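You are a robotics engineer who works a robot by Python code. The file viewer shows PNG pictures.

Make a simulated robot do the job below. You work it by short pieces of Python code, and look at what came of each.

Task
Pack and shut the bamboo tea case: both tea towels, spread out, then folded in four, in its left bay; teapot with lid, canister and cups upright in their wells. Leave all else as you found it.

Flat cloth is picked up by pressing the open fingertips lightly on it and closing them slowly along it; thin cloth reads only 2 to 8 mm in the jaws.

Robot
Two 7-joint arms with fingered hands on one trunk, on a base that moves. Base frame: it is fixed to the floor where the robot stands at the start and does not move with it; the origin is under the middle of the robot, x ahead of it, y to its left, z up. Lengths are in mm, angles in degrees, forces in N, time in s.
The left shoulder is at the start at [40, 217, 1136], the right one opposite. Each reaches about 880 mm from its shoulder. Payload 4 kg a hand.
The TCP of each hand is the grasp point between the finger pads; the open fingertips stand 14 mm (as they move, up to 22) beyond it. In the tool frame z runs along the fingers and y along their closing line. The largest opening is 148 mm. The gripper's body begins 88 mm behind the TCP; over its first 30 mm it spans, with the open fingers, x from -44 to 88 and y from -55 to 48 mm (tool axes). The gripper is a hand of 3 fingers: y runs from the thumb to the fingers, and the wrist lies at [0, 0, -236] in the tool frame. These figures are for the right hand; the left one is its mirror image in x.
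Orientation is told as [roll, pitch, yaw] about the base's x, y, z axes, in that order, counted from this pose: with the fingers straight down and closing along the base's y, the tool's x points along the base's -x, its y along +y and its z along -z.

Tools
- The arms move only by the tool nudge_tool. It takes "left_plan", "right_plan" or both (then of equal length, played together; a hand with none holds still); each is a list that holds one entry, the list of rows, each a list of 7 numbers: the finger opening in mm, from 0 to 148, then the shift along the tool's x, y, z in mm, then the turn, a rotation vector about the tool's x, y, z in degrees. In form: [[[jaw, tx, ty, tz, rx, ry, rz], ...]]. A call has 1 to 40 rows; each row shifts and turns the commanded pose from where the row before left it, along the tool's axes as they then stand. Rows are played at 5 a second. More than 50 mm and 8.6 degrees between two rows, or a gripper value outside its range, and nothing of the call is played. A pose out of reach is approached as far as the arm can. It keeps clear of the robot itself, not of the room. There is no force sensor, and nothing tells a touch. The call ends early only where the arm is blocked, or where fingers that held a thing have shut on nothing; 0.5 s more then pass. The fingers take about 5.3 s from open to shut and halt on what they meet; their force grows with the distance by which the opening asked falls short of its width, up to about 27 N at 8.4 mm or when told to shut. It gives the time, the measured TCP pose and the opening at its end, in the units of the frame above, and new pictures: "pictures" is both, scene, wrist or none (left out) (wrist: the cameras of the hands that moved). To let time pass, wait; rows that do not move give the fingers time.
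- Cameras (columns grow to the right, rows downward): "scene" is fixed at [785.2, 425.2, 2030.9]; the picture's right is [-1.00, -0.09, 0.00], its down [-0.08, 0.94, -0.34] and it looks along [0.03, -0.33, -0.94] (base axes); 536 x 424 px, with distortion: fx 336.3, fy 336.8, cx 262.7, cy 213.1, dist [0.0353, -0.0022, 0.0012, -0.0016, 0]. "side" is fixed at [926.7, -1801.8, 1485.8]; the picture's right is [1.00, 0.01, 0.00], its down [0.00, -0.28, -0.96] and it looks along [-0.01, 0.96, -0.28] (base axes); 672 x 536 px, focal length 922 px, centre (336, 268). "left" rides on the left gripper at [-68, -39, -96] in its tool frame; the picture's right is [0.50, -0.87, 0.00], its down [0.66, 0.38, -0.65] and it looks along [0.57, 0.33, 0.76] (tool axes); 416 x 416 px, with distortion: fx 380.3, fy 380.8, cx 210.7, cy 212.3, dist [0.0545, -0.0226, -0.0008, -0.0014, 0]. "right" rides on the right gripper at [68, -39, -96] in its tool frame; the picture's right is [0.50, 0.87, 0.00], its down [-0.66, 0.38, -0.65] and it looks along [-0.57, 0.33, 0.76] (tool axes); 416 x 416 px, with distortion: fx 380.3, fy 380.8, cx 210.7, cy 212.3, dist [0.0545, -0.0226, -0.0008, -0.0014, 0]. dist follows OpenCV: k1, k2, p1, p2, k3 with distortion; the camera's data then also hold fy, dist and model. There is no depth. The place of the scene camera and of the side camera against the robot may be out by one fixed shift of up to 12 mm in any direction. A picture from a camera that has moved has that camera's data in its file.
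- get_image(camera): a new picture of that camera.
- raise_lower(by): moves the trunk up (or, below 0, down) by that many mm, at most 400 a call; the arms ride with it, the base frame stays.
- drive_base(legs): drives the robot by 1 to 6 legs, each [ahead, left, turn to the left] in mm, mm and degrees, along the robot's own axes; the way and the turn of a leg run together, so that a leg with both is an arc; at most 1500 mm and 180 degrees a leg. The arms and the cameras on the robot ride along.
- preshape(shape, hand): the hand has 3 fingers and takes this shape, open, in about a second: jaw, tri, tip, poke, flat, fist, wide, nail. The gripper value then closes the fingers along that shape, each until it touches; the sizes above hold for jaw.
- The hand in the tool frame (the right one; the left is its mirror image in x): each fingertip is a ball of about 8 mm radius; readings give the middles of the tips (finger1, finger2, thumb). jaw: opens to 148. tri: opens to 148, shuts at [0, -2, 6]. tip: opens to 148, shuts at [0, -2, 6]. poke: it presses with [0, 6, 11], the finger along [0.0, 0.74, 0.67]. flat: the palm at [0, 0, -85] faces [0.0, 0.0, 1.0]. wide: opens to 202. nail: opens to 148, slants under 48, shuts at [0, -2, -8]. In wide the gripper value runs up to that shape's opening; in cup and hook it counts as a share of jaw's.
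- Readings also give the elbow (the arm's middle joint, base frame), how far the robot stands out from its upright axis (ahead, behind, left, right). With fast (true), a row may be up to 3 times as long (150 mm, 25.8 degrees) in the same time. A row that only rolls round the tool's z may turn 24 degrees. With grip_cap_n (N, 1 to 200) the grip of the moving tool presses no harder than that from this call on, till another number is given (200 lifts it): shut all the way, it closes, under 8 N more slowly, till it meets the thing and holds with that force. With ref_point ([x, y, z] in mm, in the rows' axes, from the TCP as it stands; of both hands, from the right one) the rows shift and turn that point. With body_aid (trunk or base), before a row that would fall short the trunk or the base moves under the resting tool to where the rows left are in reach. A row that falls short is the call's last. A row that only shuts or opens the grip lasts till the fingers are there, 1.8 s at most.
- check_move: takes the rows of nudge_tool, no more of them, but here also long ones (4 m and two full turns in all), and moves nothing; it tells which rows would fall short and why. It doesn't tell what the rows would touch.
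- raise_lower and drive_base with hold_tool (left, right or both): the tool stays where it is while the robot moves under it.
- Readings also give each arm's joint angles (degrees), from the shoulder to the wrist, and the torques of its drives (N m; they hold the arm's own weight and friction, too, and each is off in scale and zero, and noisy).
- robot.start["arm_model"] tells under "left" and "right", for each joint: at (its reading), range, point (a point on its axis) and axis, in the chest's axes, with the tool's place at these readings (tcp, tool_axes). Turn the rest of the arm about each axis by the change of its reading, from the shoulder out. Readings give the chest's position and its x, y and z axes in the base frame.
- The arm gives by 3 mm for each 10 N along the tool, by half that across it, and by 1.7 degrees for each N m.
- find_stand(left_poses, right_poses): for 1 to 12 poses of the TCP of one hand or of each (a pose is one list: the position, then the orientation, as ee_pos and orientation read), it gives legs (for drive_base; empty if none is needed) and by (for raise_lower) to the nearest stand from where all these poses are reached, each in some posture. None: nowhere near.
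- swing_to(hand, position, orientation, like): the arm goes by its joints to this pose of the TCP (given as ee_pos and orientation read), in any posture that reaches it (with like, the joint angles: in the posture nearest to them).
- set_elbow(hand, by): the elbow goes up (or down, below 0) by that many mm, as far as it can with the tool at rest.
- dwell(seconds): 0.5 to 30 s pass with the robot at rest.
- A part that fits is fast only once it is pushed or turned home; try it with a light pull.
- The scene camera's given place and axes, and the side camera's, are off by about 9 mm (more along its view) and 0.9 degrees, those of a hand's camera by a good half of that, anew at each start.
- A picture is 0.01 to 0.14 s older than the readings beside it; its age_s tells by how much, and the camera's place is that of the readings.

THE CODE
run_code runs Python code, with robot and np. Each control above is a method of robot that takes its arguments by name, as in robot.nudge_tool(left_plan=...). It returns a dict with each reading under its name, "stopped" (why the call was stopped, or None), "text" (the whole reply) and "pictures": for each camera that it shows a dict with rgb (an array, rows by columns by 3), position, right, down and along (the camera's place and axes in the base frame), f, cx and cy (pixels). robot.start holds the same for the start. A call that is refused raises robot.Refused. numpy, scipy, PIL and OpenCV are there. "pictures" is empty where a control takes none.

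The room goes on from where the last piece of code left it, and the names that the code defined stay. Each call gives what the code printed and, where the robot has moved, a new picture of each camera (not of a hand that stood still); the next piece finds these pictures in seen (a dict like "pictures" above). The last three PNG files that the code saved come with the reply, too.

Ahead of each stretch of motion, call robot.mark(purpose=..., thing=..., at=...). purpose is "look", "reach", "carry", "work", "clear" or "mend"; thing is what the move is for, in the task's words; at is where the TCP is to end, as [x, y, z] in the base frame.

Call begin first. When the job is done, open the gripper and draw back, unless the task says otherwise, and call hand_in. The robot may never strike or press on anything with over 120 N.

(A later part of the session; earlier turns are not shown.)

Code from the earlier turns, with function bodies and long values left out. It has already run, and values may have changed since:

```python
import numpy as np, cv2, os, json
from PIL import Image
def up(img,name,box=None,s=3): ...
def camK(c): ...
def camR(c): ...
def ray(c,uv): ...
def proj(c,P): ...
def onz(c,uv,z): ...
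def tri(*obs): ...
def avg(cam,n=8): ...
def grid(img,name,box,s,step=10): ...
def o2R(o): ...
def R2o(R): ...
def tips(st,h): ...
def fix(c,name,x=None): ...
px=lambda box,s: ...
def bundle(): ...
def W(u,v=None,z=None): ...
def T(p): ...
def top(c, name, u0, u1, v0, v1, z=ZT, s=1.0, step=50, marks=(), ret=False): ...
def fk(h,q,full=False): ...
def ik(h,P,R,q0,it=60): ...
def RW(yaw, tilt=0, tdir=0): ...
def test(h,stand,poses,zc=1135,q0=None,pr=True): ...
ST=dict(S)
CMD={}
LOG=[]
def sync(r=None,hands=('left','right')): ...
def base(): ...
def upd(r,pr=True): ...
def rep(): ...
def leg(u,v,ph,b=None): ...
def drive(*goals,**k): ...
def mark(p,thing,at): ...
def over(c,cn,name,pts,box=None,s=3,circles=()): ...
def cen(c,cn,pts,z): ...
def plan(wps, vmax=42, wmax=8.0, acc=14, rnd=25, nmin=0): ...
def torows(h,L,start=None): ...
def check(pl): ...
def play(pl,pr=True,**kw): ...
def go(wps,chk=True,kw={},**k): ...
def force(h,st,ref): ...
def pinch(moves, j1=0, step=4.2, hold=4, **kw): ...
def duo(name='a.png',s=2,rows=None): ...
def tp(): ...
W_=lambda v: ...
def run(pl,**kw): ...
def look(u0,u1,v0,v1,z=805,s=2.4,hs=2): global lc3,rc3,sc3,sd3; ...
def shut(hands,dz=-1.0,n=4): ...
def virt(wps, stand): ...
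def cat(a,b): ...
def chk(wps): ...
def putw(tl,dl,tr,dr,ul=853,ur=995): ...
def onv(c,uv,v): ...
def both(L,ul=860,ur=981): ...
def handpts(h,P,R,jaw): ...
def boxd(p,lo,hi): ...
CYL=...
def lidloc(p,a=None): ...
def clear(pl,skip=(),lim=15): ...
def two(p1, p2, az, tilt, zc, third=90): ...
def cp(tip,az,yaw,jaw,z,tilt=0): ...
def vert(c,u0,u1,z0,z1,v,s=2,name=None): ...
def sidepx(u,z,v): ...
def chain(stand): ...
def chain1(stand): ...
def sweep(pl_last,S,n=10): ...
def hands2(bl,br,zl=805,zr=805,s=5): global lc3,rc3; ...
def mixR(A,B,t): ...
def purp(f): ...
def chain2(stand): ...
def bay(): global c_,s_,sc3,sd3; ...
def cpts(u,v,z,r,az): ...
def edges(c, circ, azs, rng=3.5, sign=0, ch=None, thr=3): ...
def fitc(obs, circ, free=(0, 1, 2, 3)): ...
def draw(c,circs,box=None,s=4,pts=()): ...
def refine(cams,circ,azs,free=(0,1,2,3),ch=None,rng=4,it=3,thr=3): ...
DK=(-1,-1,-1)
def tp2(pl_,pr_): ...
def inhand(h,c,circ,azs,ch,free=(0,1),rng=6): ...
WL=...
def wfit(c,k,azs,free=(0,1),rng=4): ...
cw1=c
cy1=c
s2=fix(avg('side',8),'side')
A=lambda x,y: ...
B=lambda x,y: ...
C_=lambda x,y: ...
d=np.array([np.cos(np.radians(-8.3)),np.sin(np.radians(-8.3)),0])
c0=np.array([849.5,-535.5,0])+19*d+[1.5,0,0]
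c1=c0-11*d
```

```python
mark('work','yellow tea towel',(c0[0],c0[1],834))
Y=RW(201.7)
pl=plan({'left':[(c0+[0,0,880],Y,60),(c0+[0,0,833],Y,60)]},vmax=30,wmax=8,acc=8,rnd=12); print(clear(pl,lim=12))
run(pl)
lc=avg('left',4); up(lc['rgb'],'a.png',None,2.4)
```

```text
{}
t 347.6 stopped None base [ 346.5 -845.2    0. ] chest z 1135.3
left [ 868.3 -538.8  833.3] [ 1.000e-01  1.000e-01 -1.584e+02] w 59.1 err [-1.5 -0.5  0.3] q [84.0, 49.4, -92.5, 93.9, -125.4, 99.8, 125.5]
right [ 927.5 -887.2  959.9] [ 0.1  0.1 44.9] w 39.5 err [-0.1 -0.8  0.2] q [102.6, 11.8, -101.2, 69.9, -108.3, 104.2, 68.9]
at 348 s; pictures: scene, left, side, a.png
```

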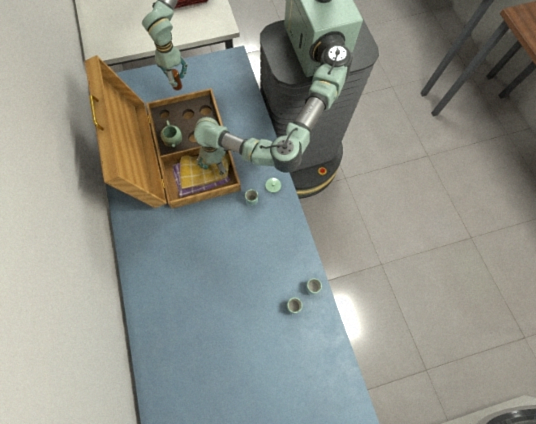

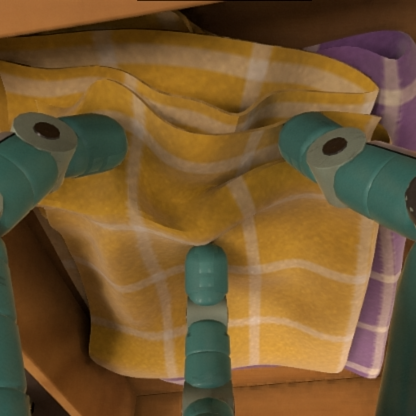

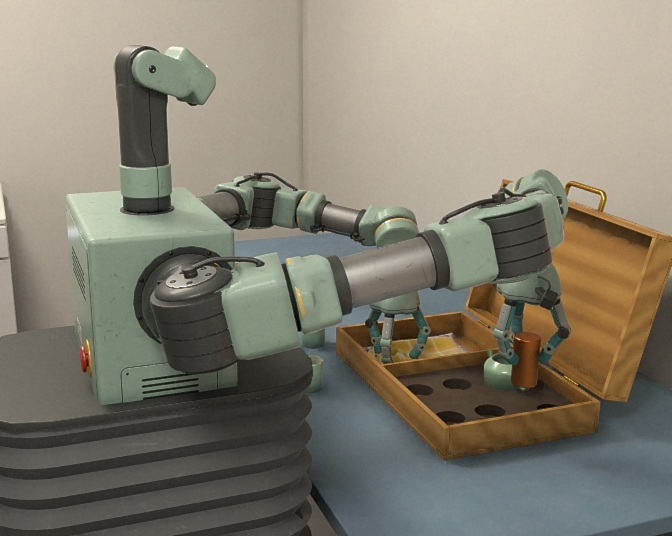

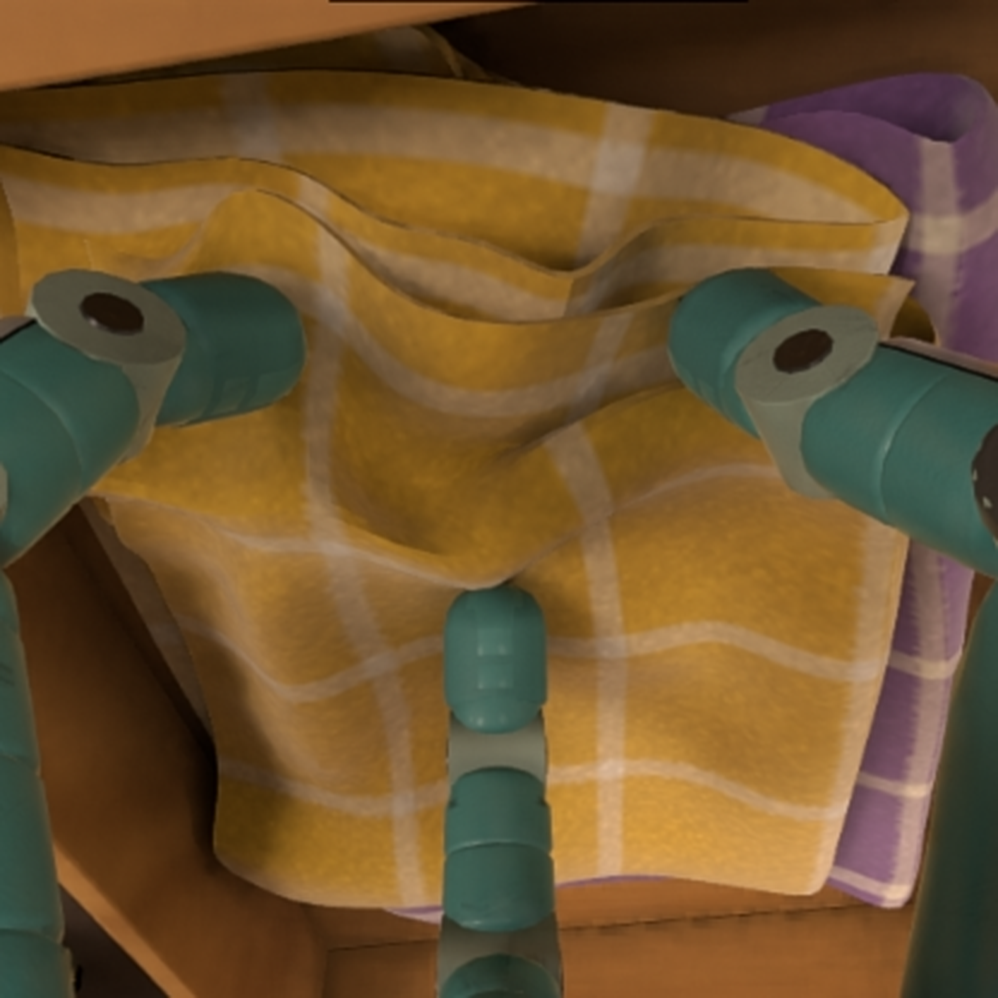

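```python
rows=[(c0+[0,0,830.5],Y,60)]+[(c0-(j-60)/2*d+[0,0,830.5],Y,j) for j in (65,70,75,80,85,85)]
pl={'left':rows}; print(clear(pl,lim=12))
run(pl)
lc=avg('left',4); up(lc['rgb'],'a.png',None,2.4)
```

```text
{('left', 'front'): (6.6, 6)}
t 349.6 stopped None base [ 346.5 -845.2    0. ] chest z 1135.3
left [ 856.1 -536.8  830.4] [ 1.000e-01  1.000e-01 -1.584e+02] w 63.3 err [-1.3 -0.4 -0.1] q [83.4, 51.1, -92.4, 97.0, -126.0, 99.5, 127.1]
right [ 927.7 -887.   959.7] [ 0.1  0.1 44.9] w 39.5 err [ 0.1 -0.6  0. ] q [102.5, 11.8, -101.2, 69.8, -108.3, 104.2, 68.9]
at 350 s; pictures: scene, left, side, a.png
```

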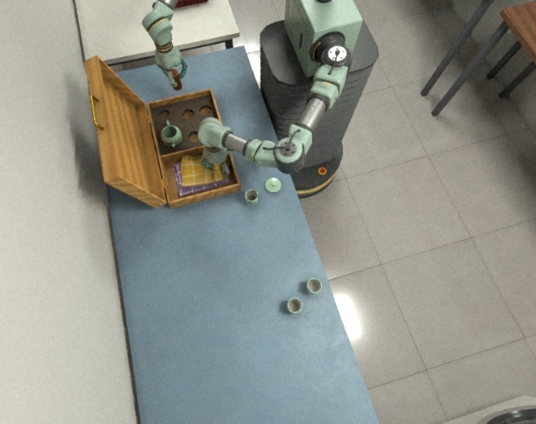

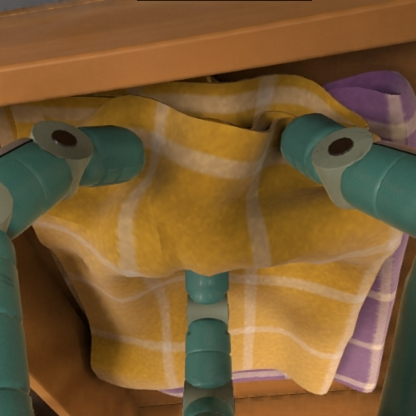

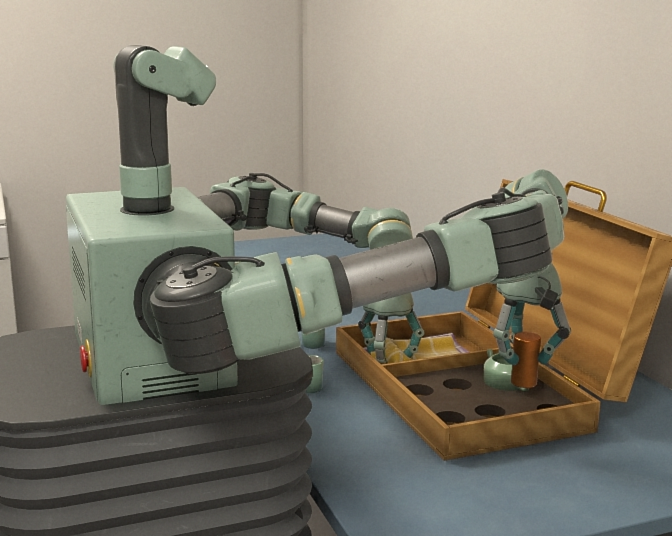

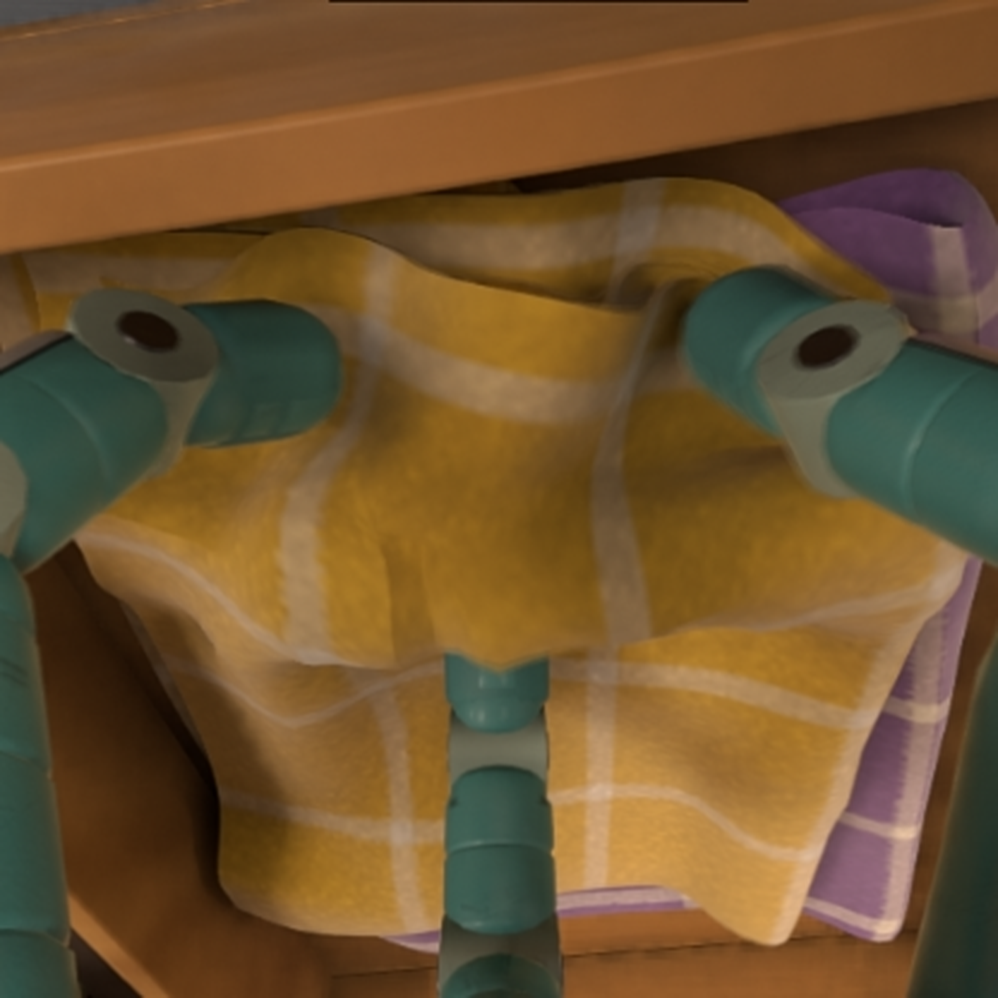

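```python
tp=T(tips(ST,'left')); P=T(np.array(ST['left_ee_pos'])); print(tp.round(1)); print(np.hypot(*(tp-P)[:,:2].T).round(1),(tp-P)[:,2].round(1))
print(ST['text'][:1500] if 'text' in ST else list(ST))
print(type(LOG),len(LOG)); print(force('left',ST,LOG[-2]),force('left',ST,LOG[-3]))
up(avg('side',6)['rgb'],'b.png',(340,300,480,390),7)
```

```text
[[ 835.5 -561.6  826.3]
 [ 891.7 -542.2  826.2]
 [ 841.4 -499.4  825.3]]
[32.3 36.  40.2] [-4.1 -4.2 -5.1]
t: 349.6
left_ee_pos: [994.4, -179.6, 830.4]
left_orientation: [0.1, 0.1, -136.6]
left_width: 63.3
left_shape: jaw
left_fingertips: [[-28.3, 15.5, 4.1], [31.1, 18.1, 4.3], [0.0, -40.2, 5.0]]
left_joint angles: [83.4, 51.1, -92.4, 97.0, -126.0, 99.5, 127.1]
left_joint torques: [14.81, 0.51, 4.84, -0.19, 0.08, 0.1, 0.0]
left_elbow: [726.0, -97.0, 1106.0]
right_ee_pos: [1191.2, -478.0, 959.7]
right_orientation: [0.1, 0.1, 66.8]
right_width: 39.5
right_shape: jaw
right_fingertips: [[21.3, 11.6, 5.4], [-20.9, 11.6, 5.6], [0.1, -28.6, 5.4]]
right_joint angles: [102.5, 11.8, -101.2, 69.8, -108.3, 104.2, 68.9]
right_joint torques: [20.12, -1.45, 5.11, -0.41, 0.09, 0.01, 0.06]
right_elbow: [1102.0, -747.0, 1209.0]
left joints allow a turn about the tool's z of: [310.0, -70.0]
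trunk travel left (down, up): [-307.0, 199.0]
robot x, y, heading: [636.2, -655.5, 21.9]
stands out: [640.0, 280.0, 550.0, 340.0]
chest position: [641.5, -649.4, 1135.3]
chest axes: [[0.9269, 0.3753, -0.0051], [-0.3753, 0.9269, -0.0012], [0.0043, 0.003, 1.0]]
<class 'list'> 108
[ 2.  -0.5 -2. ] [ 4.8 -5.1 -5.3]
at 350 s; pictures: b.png
```

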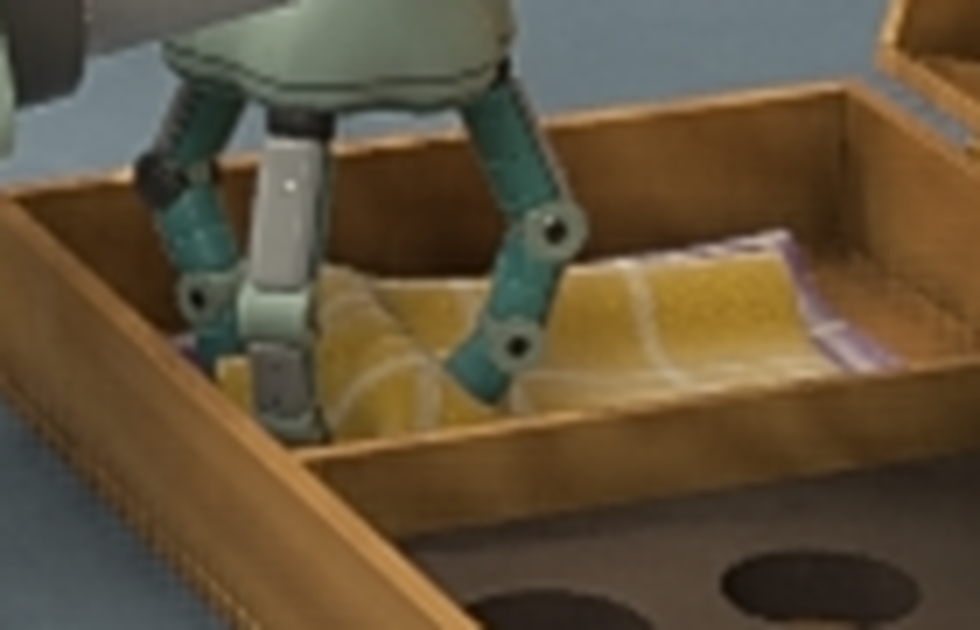

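```python
c2=c0-12.5*d
rows=[(c2+k*0.8*d+[0,0,z],Y,88) for k,z in enumerate((832,833.5,835,836,837,837,837))]
pl={'left':rows}; print(clear(pl,lim=12))
run(pl); tp=T(tips(ST,'left')); print(tp.round(1))
lc=avg('left',4); up(lc['rgb'],'a.png',None,2.4); up(avg('side',6)['rgb'],'b.png',(340,300,480,390),7)
```

```text
{('left', 'front'): (6.1, 0)}
t 351.8 stopped None base [ 346.5 -845.2    0. ] chest z 1135.3
left [ 860.5 -537.1  836.8] [ 1.000e-01  1.000e-01 -1.584e+02] w 87.5 err [-1.6  0.1 -0.2] q [84.3, 50.6, -92.4, 96.0, -125.6, 100.3, 126.2]
right [ 927.7 -887.   959.7] [ 0.1  0.1 44.9] w 39.5 err [ 0.1 -0.6  0. ] q [102.5, 11.8, -101.2, 69.9, -108.3, 104.2, 68.9]
[[ 828.3 -577.6  830.8]
 [ 912.3 -543.9  829.8]
 [ 841.6 -488.6  830.9]]
at 352 s; pictures: scene, left, side, a.png, b.png
```

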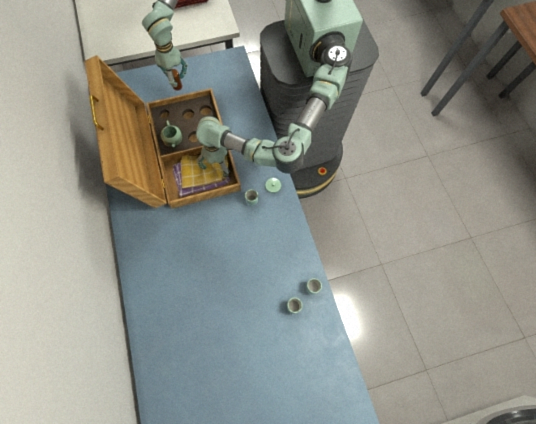

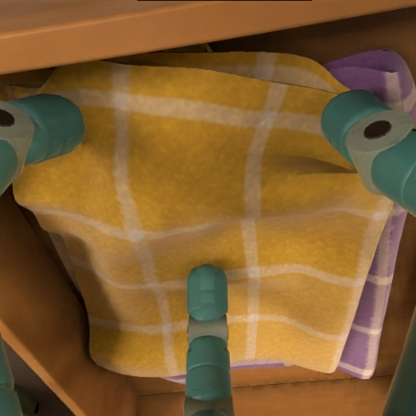

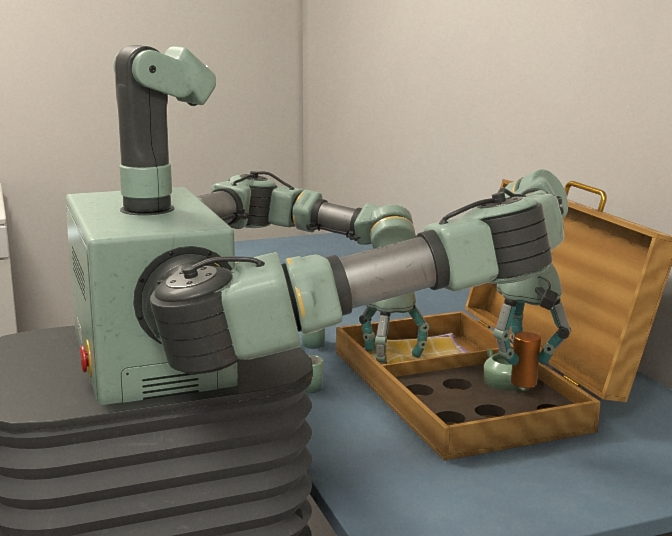

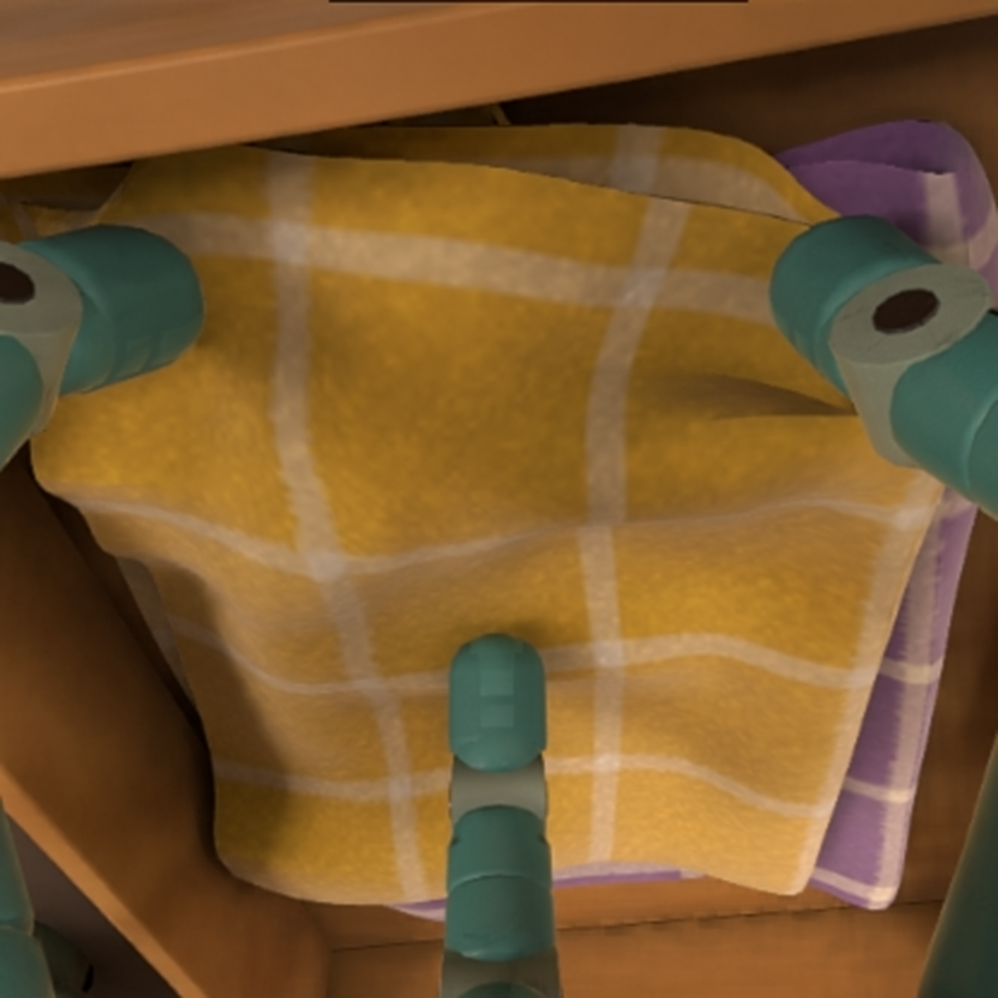

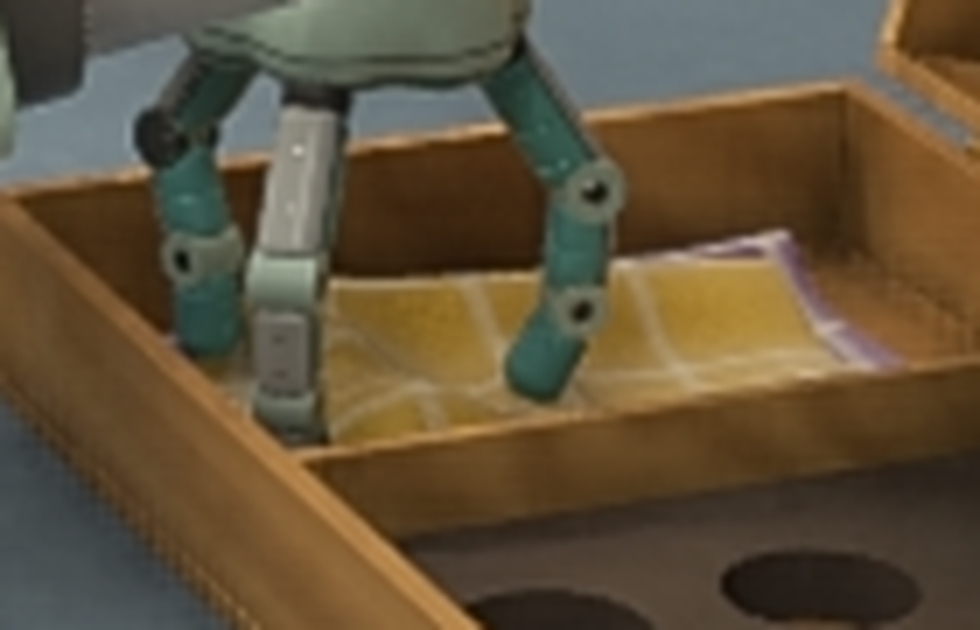

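```python
P0=CMD['left'][0]
pl=plan({'left':[(P0+[0,0,68],Y,88),((700,-430,900),RW(160),44),((668.5,-403.1,880),RW(150),40),((668.5,-403.1,858),RW(150),40)]},vmax=40,acc=12,rnd=14)
print(clear(pl,lim=14),len(pl['left']))
mark('reach','teapot lid',(667.3,-403.1,826))
run(pl)
lc=avg('left',8); cl1=fix(lc,'left'); up(lc['rgb'],'a.png',None,2.4)
s1=fix(avg('scene',10),'scene'); Image.fromarray(top(s1,None,790,1090,-650,-400,z=825,s=3.2,step=20)).save('b.png')
up(avg('side',6)['rgb'],'c.png',(340,300,480,390),7)
```

```text
{('left', 'front'): (13.2, 0)} 13
t 354.9 stopped None base [ 346.5 -845.2    0. ] chest z 1135.3
left [ 666.2 -403.3  858.1] [0.000e+00 1.000e-01 1.503e+02] w 40.2 err [-2.3 -0.2  0.1] q [91.5, 88.6, -99.8, 125.9, -125.9, 99.9, 66.9]
right [ 927.6 -887.   959.5] [ 0.1  0.2 44.9] w 39.5 err [-0.  -0.5 -0.2] q [102.4, 11.8, -101.3, 69.6, -108.3, 104.2, 68.6]
at 355 s; pictures: scene, left, side, a.png, b.png, c.png
```

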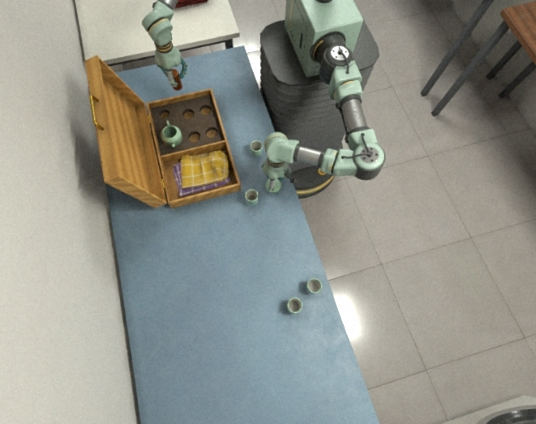

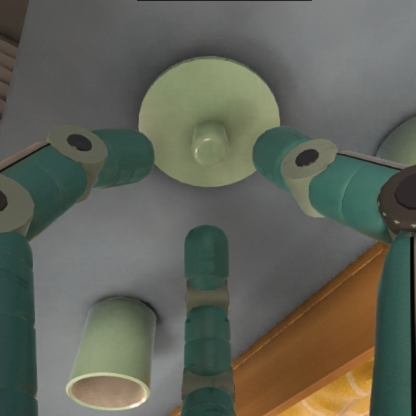

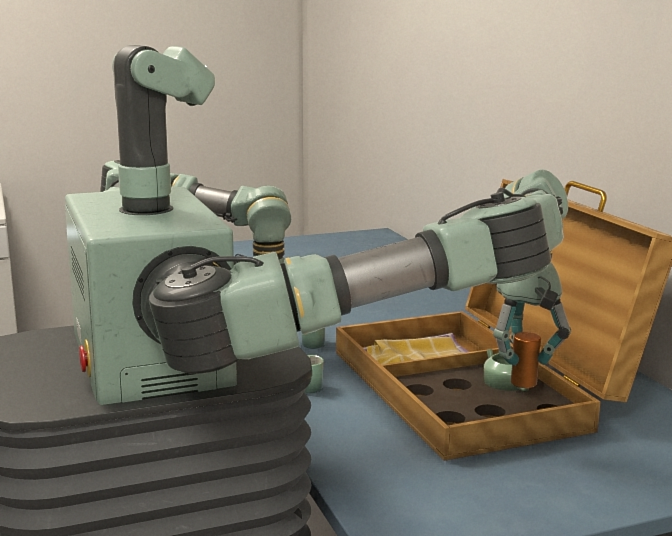

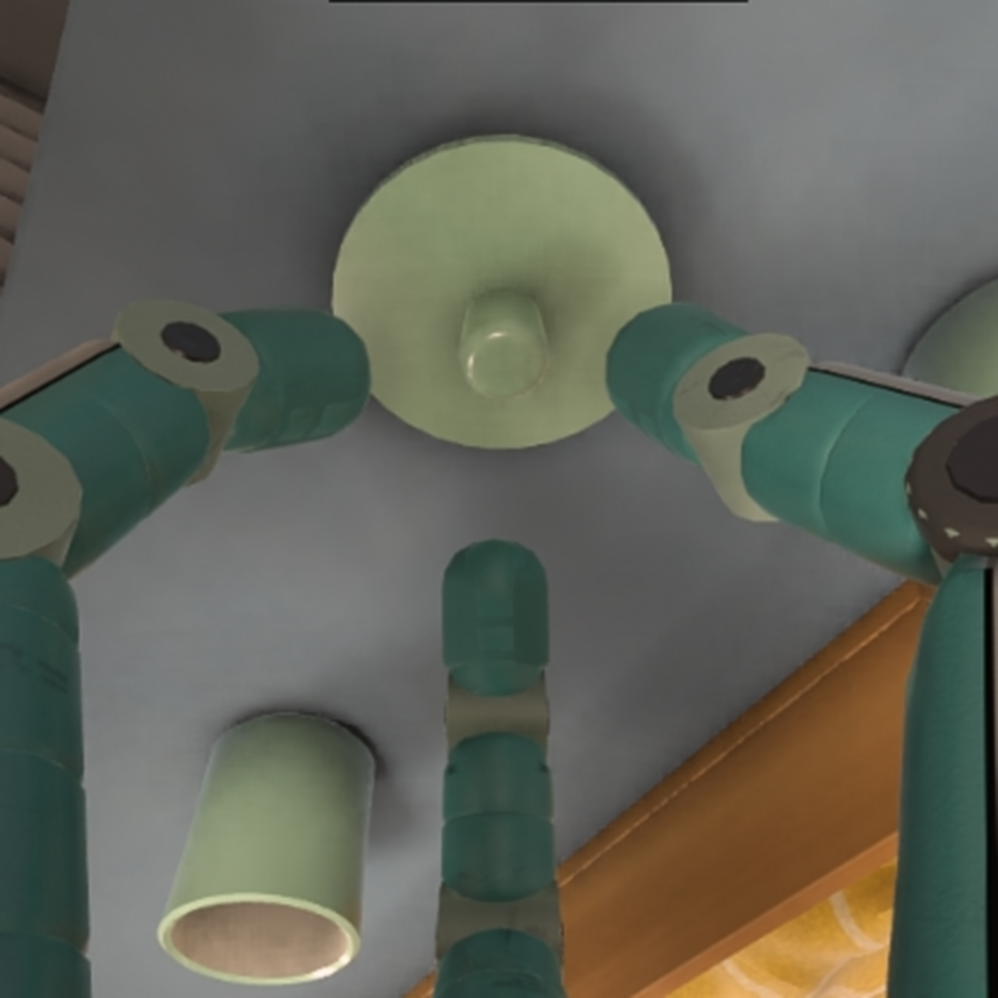

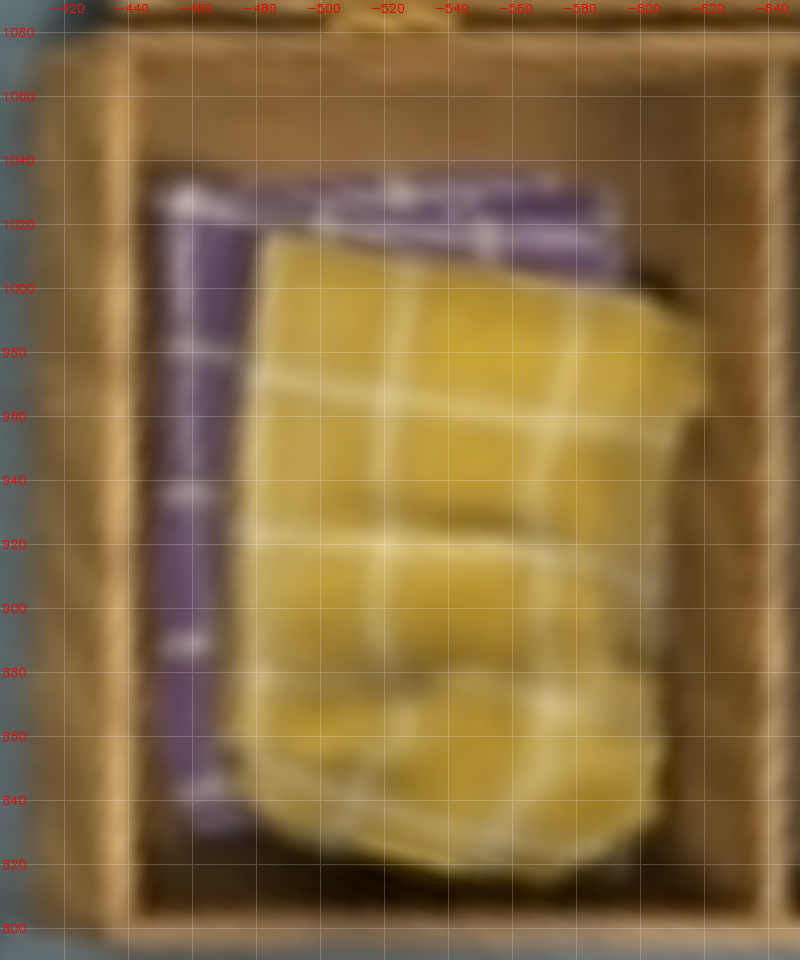

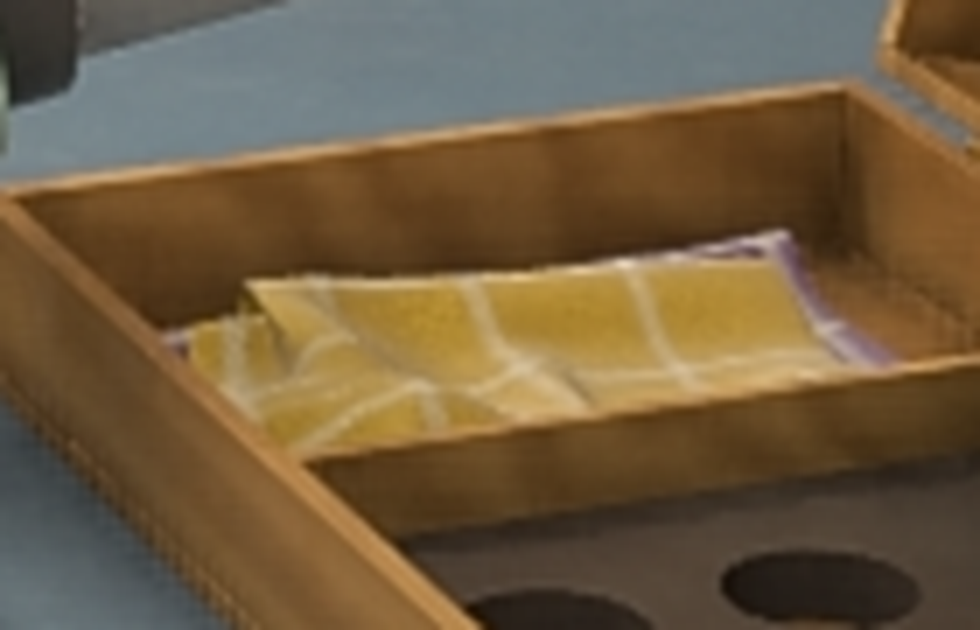

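```python
azs=np.r_[np.arange(84,190,4.),np.arange(256,350,4.)]
for free in ((0,1),(0,1,2)):
    ci,e,n,ob=refine([cl1],(667.3,-403.1,809.3,30.7),[azs],free=free,ch=DK,rng=4); print(ci,e,n)
ci,e,n,ob=refine([cl1],(667.3,-403.1,809.3,30.7),[azs],free=(0,1),ch=DK,rng=4)
ca=refine([cl1],(689.7,-565.8,854.3,24.85),[np.arange(200,400,6.)],free=(0,1),ch=DK,rng=4); print(ca[:3])
Image.fromarray(draw(cl1,[ci,(ci[0],ci[1],809.3,7),(ci[0],ci[1],824.8,7)],(120,40,300,200),6,[ob[0][1]])).save('a.png')
Image.fromarray(draw(cl1,[ca[0],(ca[0][0],ca[0][1],800.5,23.3)],(50,280,190,416),6,[ca[3][0][1]])).save('b.png')
```

```text
[ 667.77 -402.1   809.3    30.7 ] 0.29 49
[ 667.86 -402.47  808.52   30.7 ] 0.1 50
(array([ 689.42, -563.05,  854.3 ,   24.85]), 0.23, 31)
at 355 s; pictures: a.png, b.png
```

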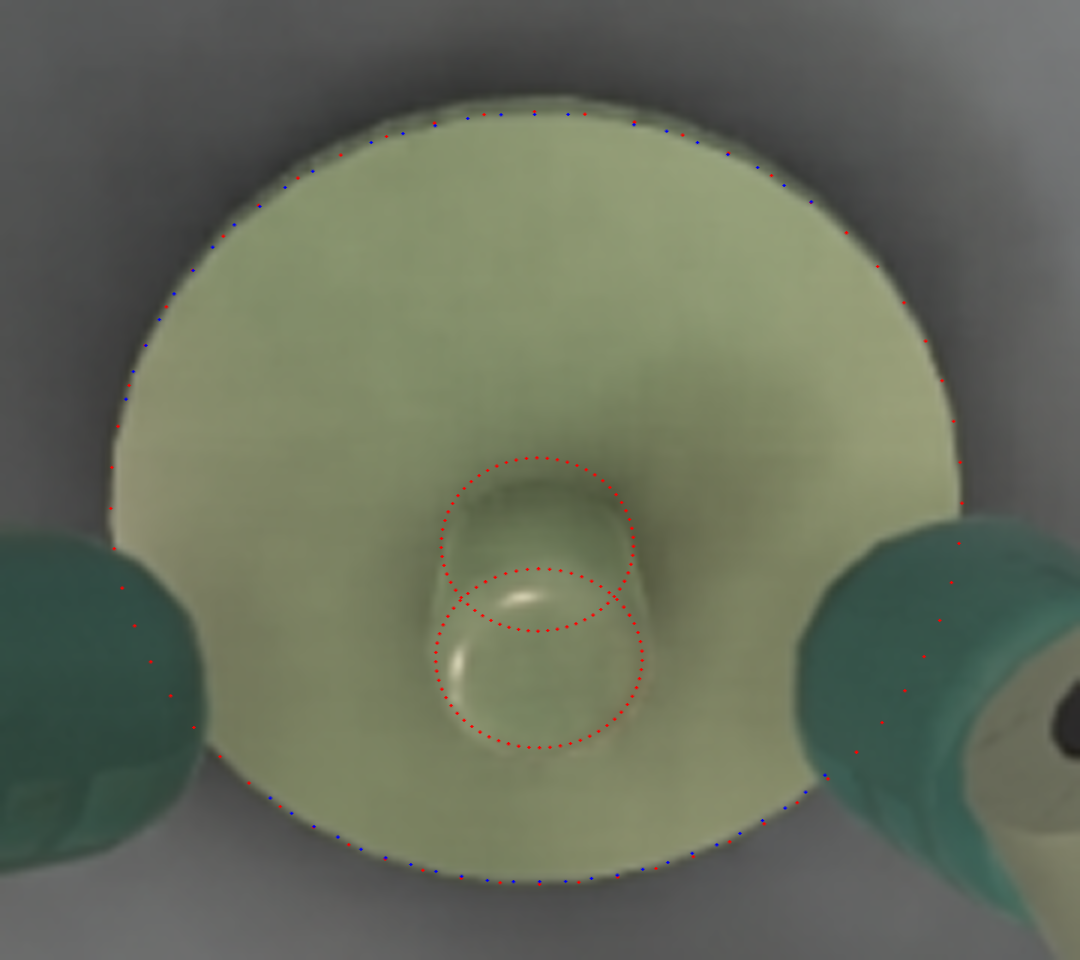

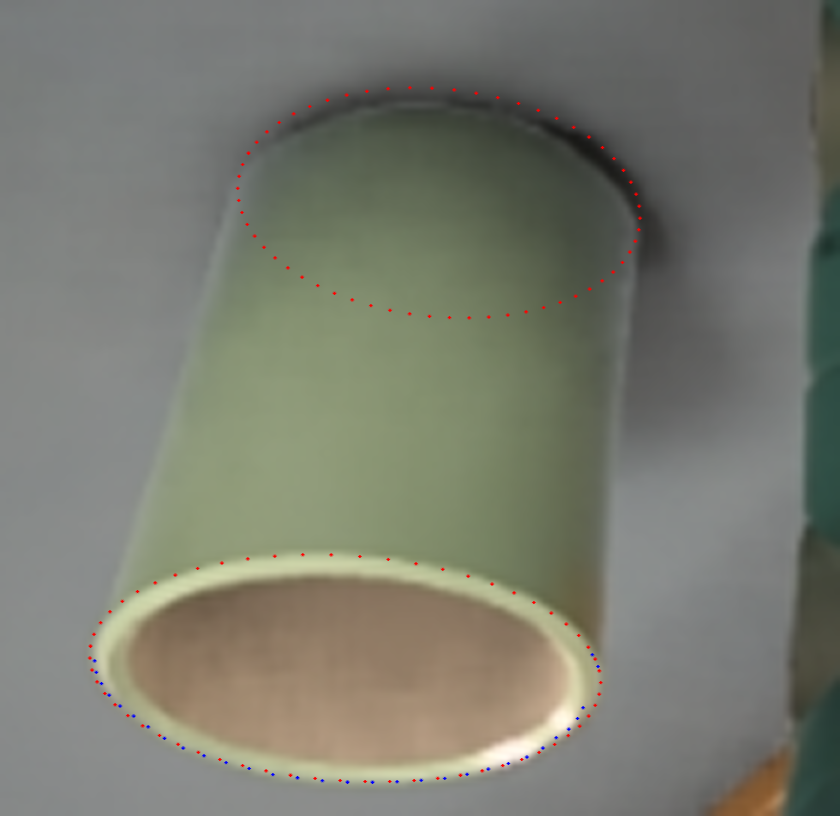

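```python
g=np.array([669.8,-402.2,0])
pl={'left':[(g+[0,0,z],RW(150),j) for z,j in ((852,36),(843,32),(834,28),(828,26),(824.8,26))]}
run(pl)
P=T(np.array(ST['left_ee_pos'])); 
lc=avg('left',4); c=fix(lc,'left')
print(refine([c],(667.8,-402.3,809,30.7),[np.r_[np.arange(84,170,4.)]],free=(0,1),ch=DK,rng=4)[:3])
up(lc['rgb'],'a.png',(60,40,360,300),3.4)
```

```text
t 356.4 stopped None base [ 346.5 -845.2    0. ] chest z 1135.4
left [ 668.  -402.4  825.6] [ -0.2   0.  150.3] w 26.6 err [-1.8 -0.2  0.8] q [87.0, 87.4, -102.1, 124.4, -126.8, 92.7, 70.4]
right [ 927.5 -887.2  959.8] [ 0.1  0.1 44.9] w 39.5 err [-0.1 -0.8  0.1] q [102.5, 11.8, -101.3, 69.6, -108.3, 104.2, 68.6]
(array([ 667.78, -400.98,  809.  ,   30.7 ]), 0.19, 22)
at 356 s; pictures: scene, left, side, a.png
```

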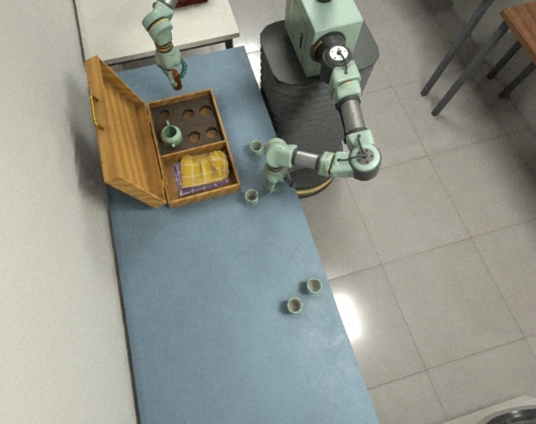

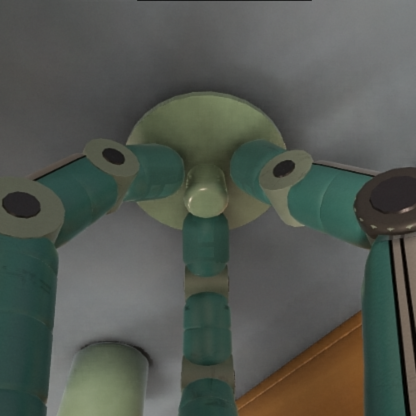

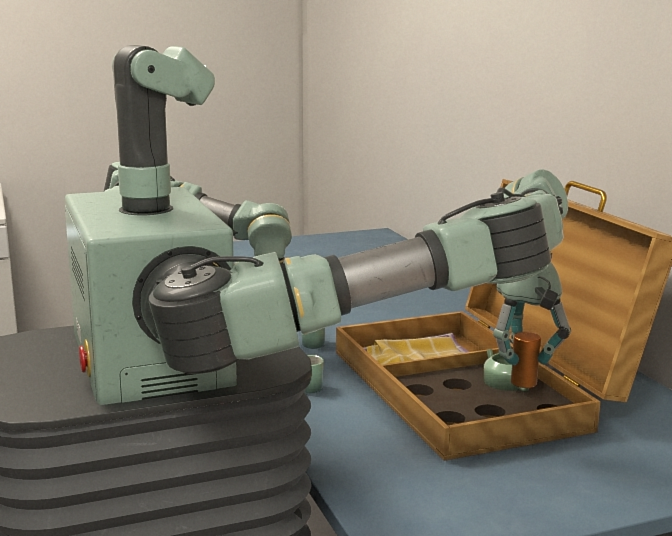

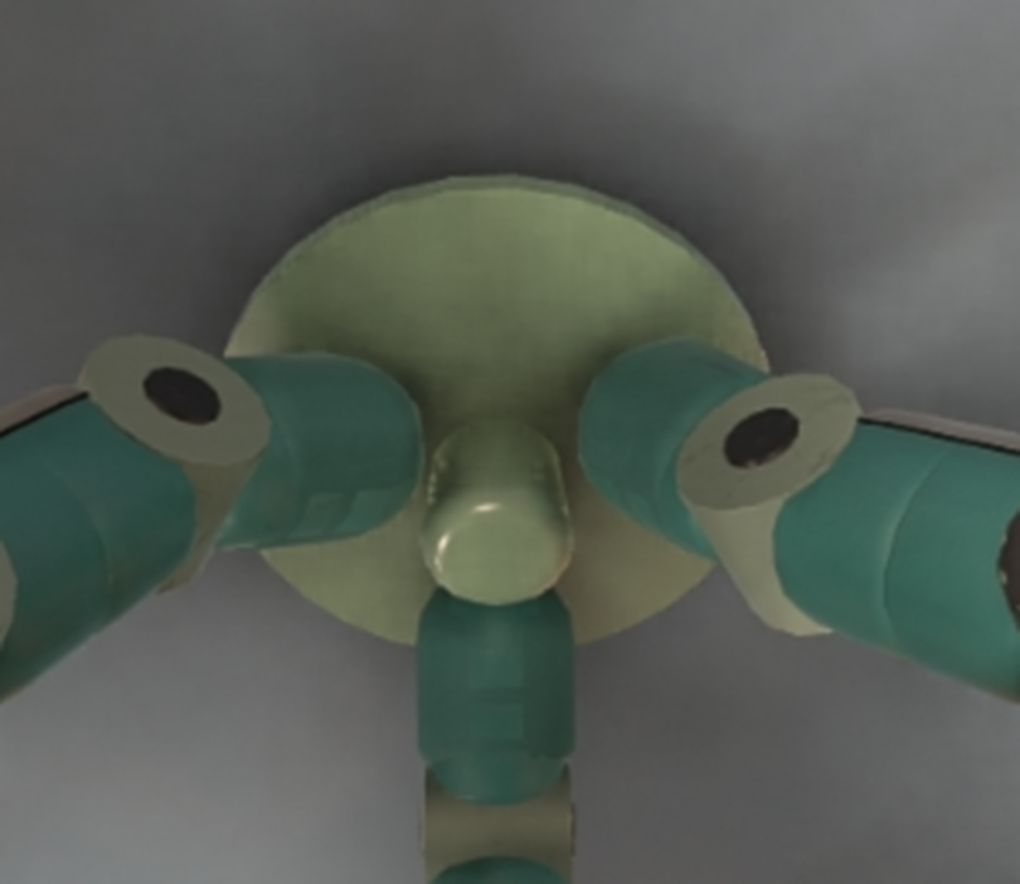

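```python
pl={'left':[(g+[0,.3,824.5],RW(150),j) for j in (20,3,3,3)]}
run(pl,grip_cap_n=8)
print(T(tips(ST,'left')).round(1))
mark('carry','teapot lid',(1007,-714.4,887))
pl={'left':[(g+[0,.3,z],RW(150),3) for z in (828,836,848,862,876,886,892)]}
run(pl)
lc=avg('left',6); c=fix(lc,'left'); P=T(np.array(ST['left_ee_pos']))
azs=np.r_[np.arange(78,168,3.),np.arange(200,280,3.),np.arange(322,390,3.)]
for fr in ((0,1),(0,1,2)):
    print(inhand('left',c,(P[0],P[1],P[2]-16.3,30.7),azs,DK,free=fr,rng=5))
ci=inhand('left',c,(P[0],P[1],P[2]-16.3,30.7),azs,DK,free=(0,1,2),rng=5)[0]
Image.fromarray(draw(c,[ci,(ci[0],ci[1],ci[2]+16,7)],(100,70,320,270),4)).save('a.png')
```

```text
t 357.7 stopped None base [ 346.5 -845.2    0. ] chest z 1135.3
left [ 668.  -402.3  825.5] [ -0.3  -0.  150.3] w 21.0 err [-1.8 -0.4  1. ] q [87.0, 87.4, -102.1, 124.5, -126.9, 92.7, 70.5]
right [ 927.6 -887.1  959.7] [ 0.1  0.1 44.9] w 39.5 err [-0.  -0.6  0. ] q [102.5, 11.8, -101.3, 69.5, -108.3, 104.2, 68.6]
[[ 654.6 -401.8  822.2]
 [ 674.6 -413.7  822.5]
 [ 675.6 -389.4  821.7]]
t 359.7 stopped None base [ 346.5 -845.2    0. ] chest z 1135.3
left [ 668.1 -402.4  892. ] [ -0.2   0.  150.2] w 20.6 err [-1.7 -0.5  0. ] q [93.1, 88.9, -94.4, 126.1, -125.5, 107.9, 62.8]
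right [ 927.6 -887.   959.6] [ 0.1  0.1 44.9] w 40.2 err [-0.  -0.5 -0.1] q [102.5, 11.8, -101.3, 69.6, -108.3, 104.2, 68.6]
(array([ 667.62, -400.98,  875.7 ,   30.7 ]), array([ -0.52,   1.39, -16.3 ]), 0.41, 33)
(array([ 667.48, -400.72,  876.08,   30.7 ]), array([ -0.66,   1.65, -15.92]), 0.5, 35)
at 360 s; pictures: scene, left, side, a.png
```

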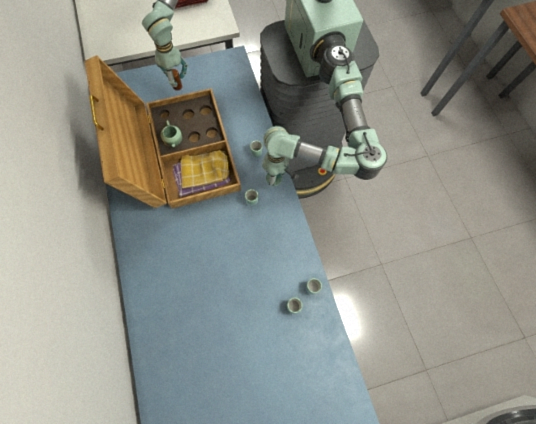

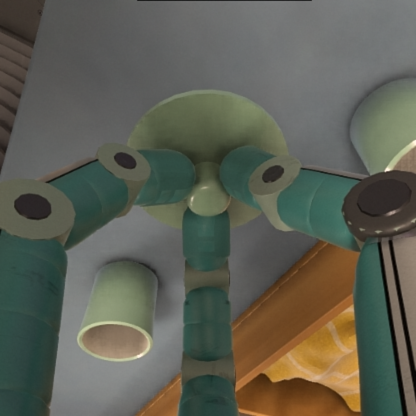

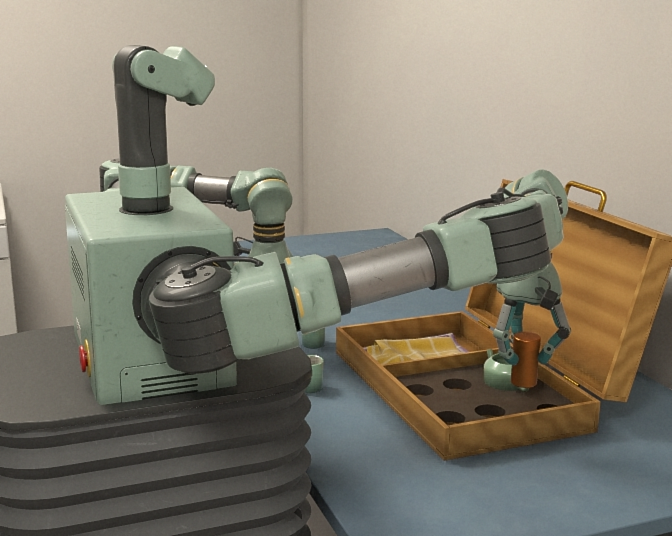

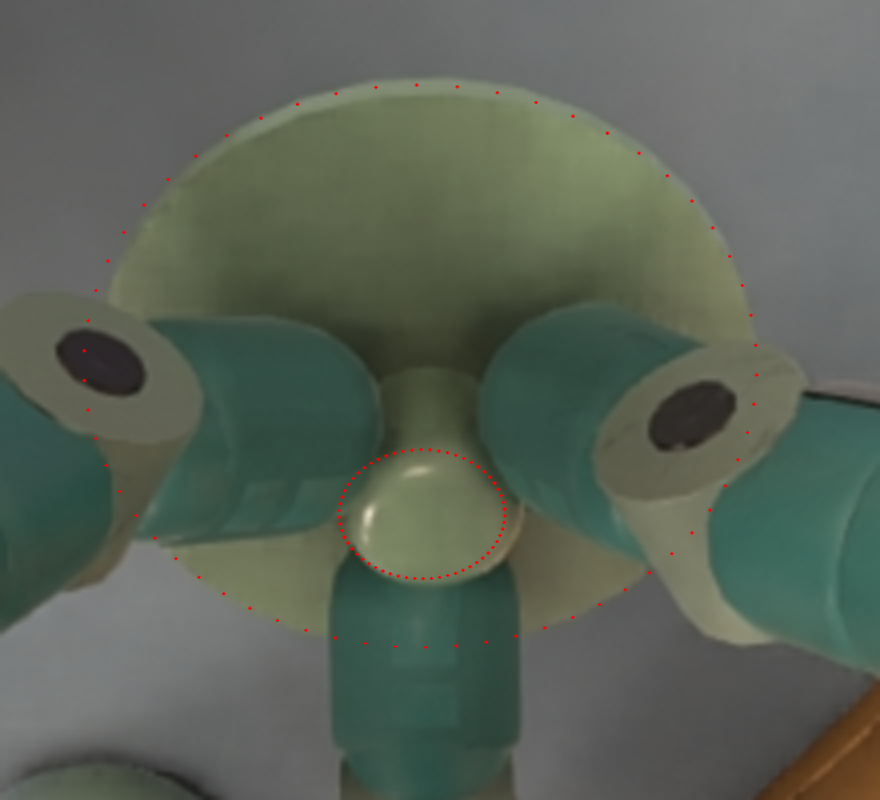

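```python
CYL.pop('knob',None)
pl=plan({'left':[((800,-520,925),RW(150),3),((985,-697,925),RW(150),3),((1002,-706,912),RW(150),3)]},vmax=42,acc=10,rnd=15)
print(clear(pl))
run(pl)
lc=avg('left',6); c=fix(lc,'left'); P=T(np.array(ST['left_ee_pos']))
Image.fromarray(draw(c,[(1007,-714.4,868.1,26.4),(1007,-714.4,852.7,40),WL['P']],(60,10,360,280),3.5)).save('a.png')
```

```text
{}
t 363.3 stopped None base [ 346.5 -845.2    0. ] chest z 1134.6
left [1001.2 -707.1  912.2] [ -0.2   0.  150.2] w 20.3 err [-0.8 -1.1  0.2] q [94.3, 12.6, -97.7, 48.0, -116.4, 106.2, 61.3]
right [ 927.8 -887.7  959.7] [ 0.1  0.1 44.9] w 40.2 err [ 0.1 -1.2  0. ] q [102.7, 11.9, -101.1, 70.1, -108.3, 104.3, 69.1]
at 363 s; pictures: scene, left, side, a.png
```

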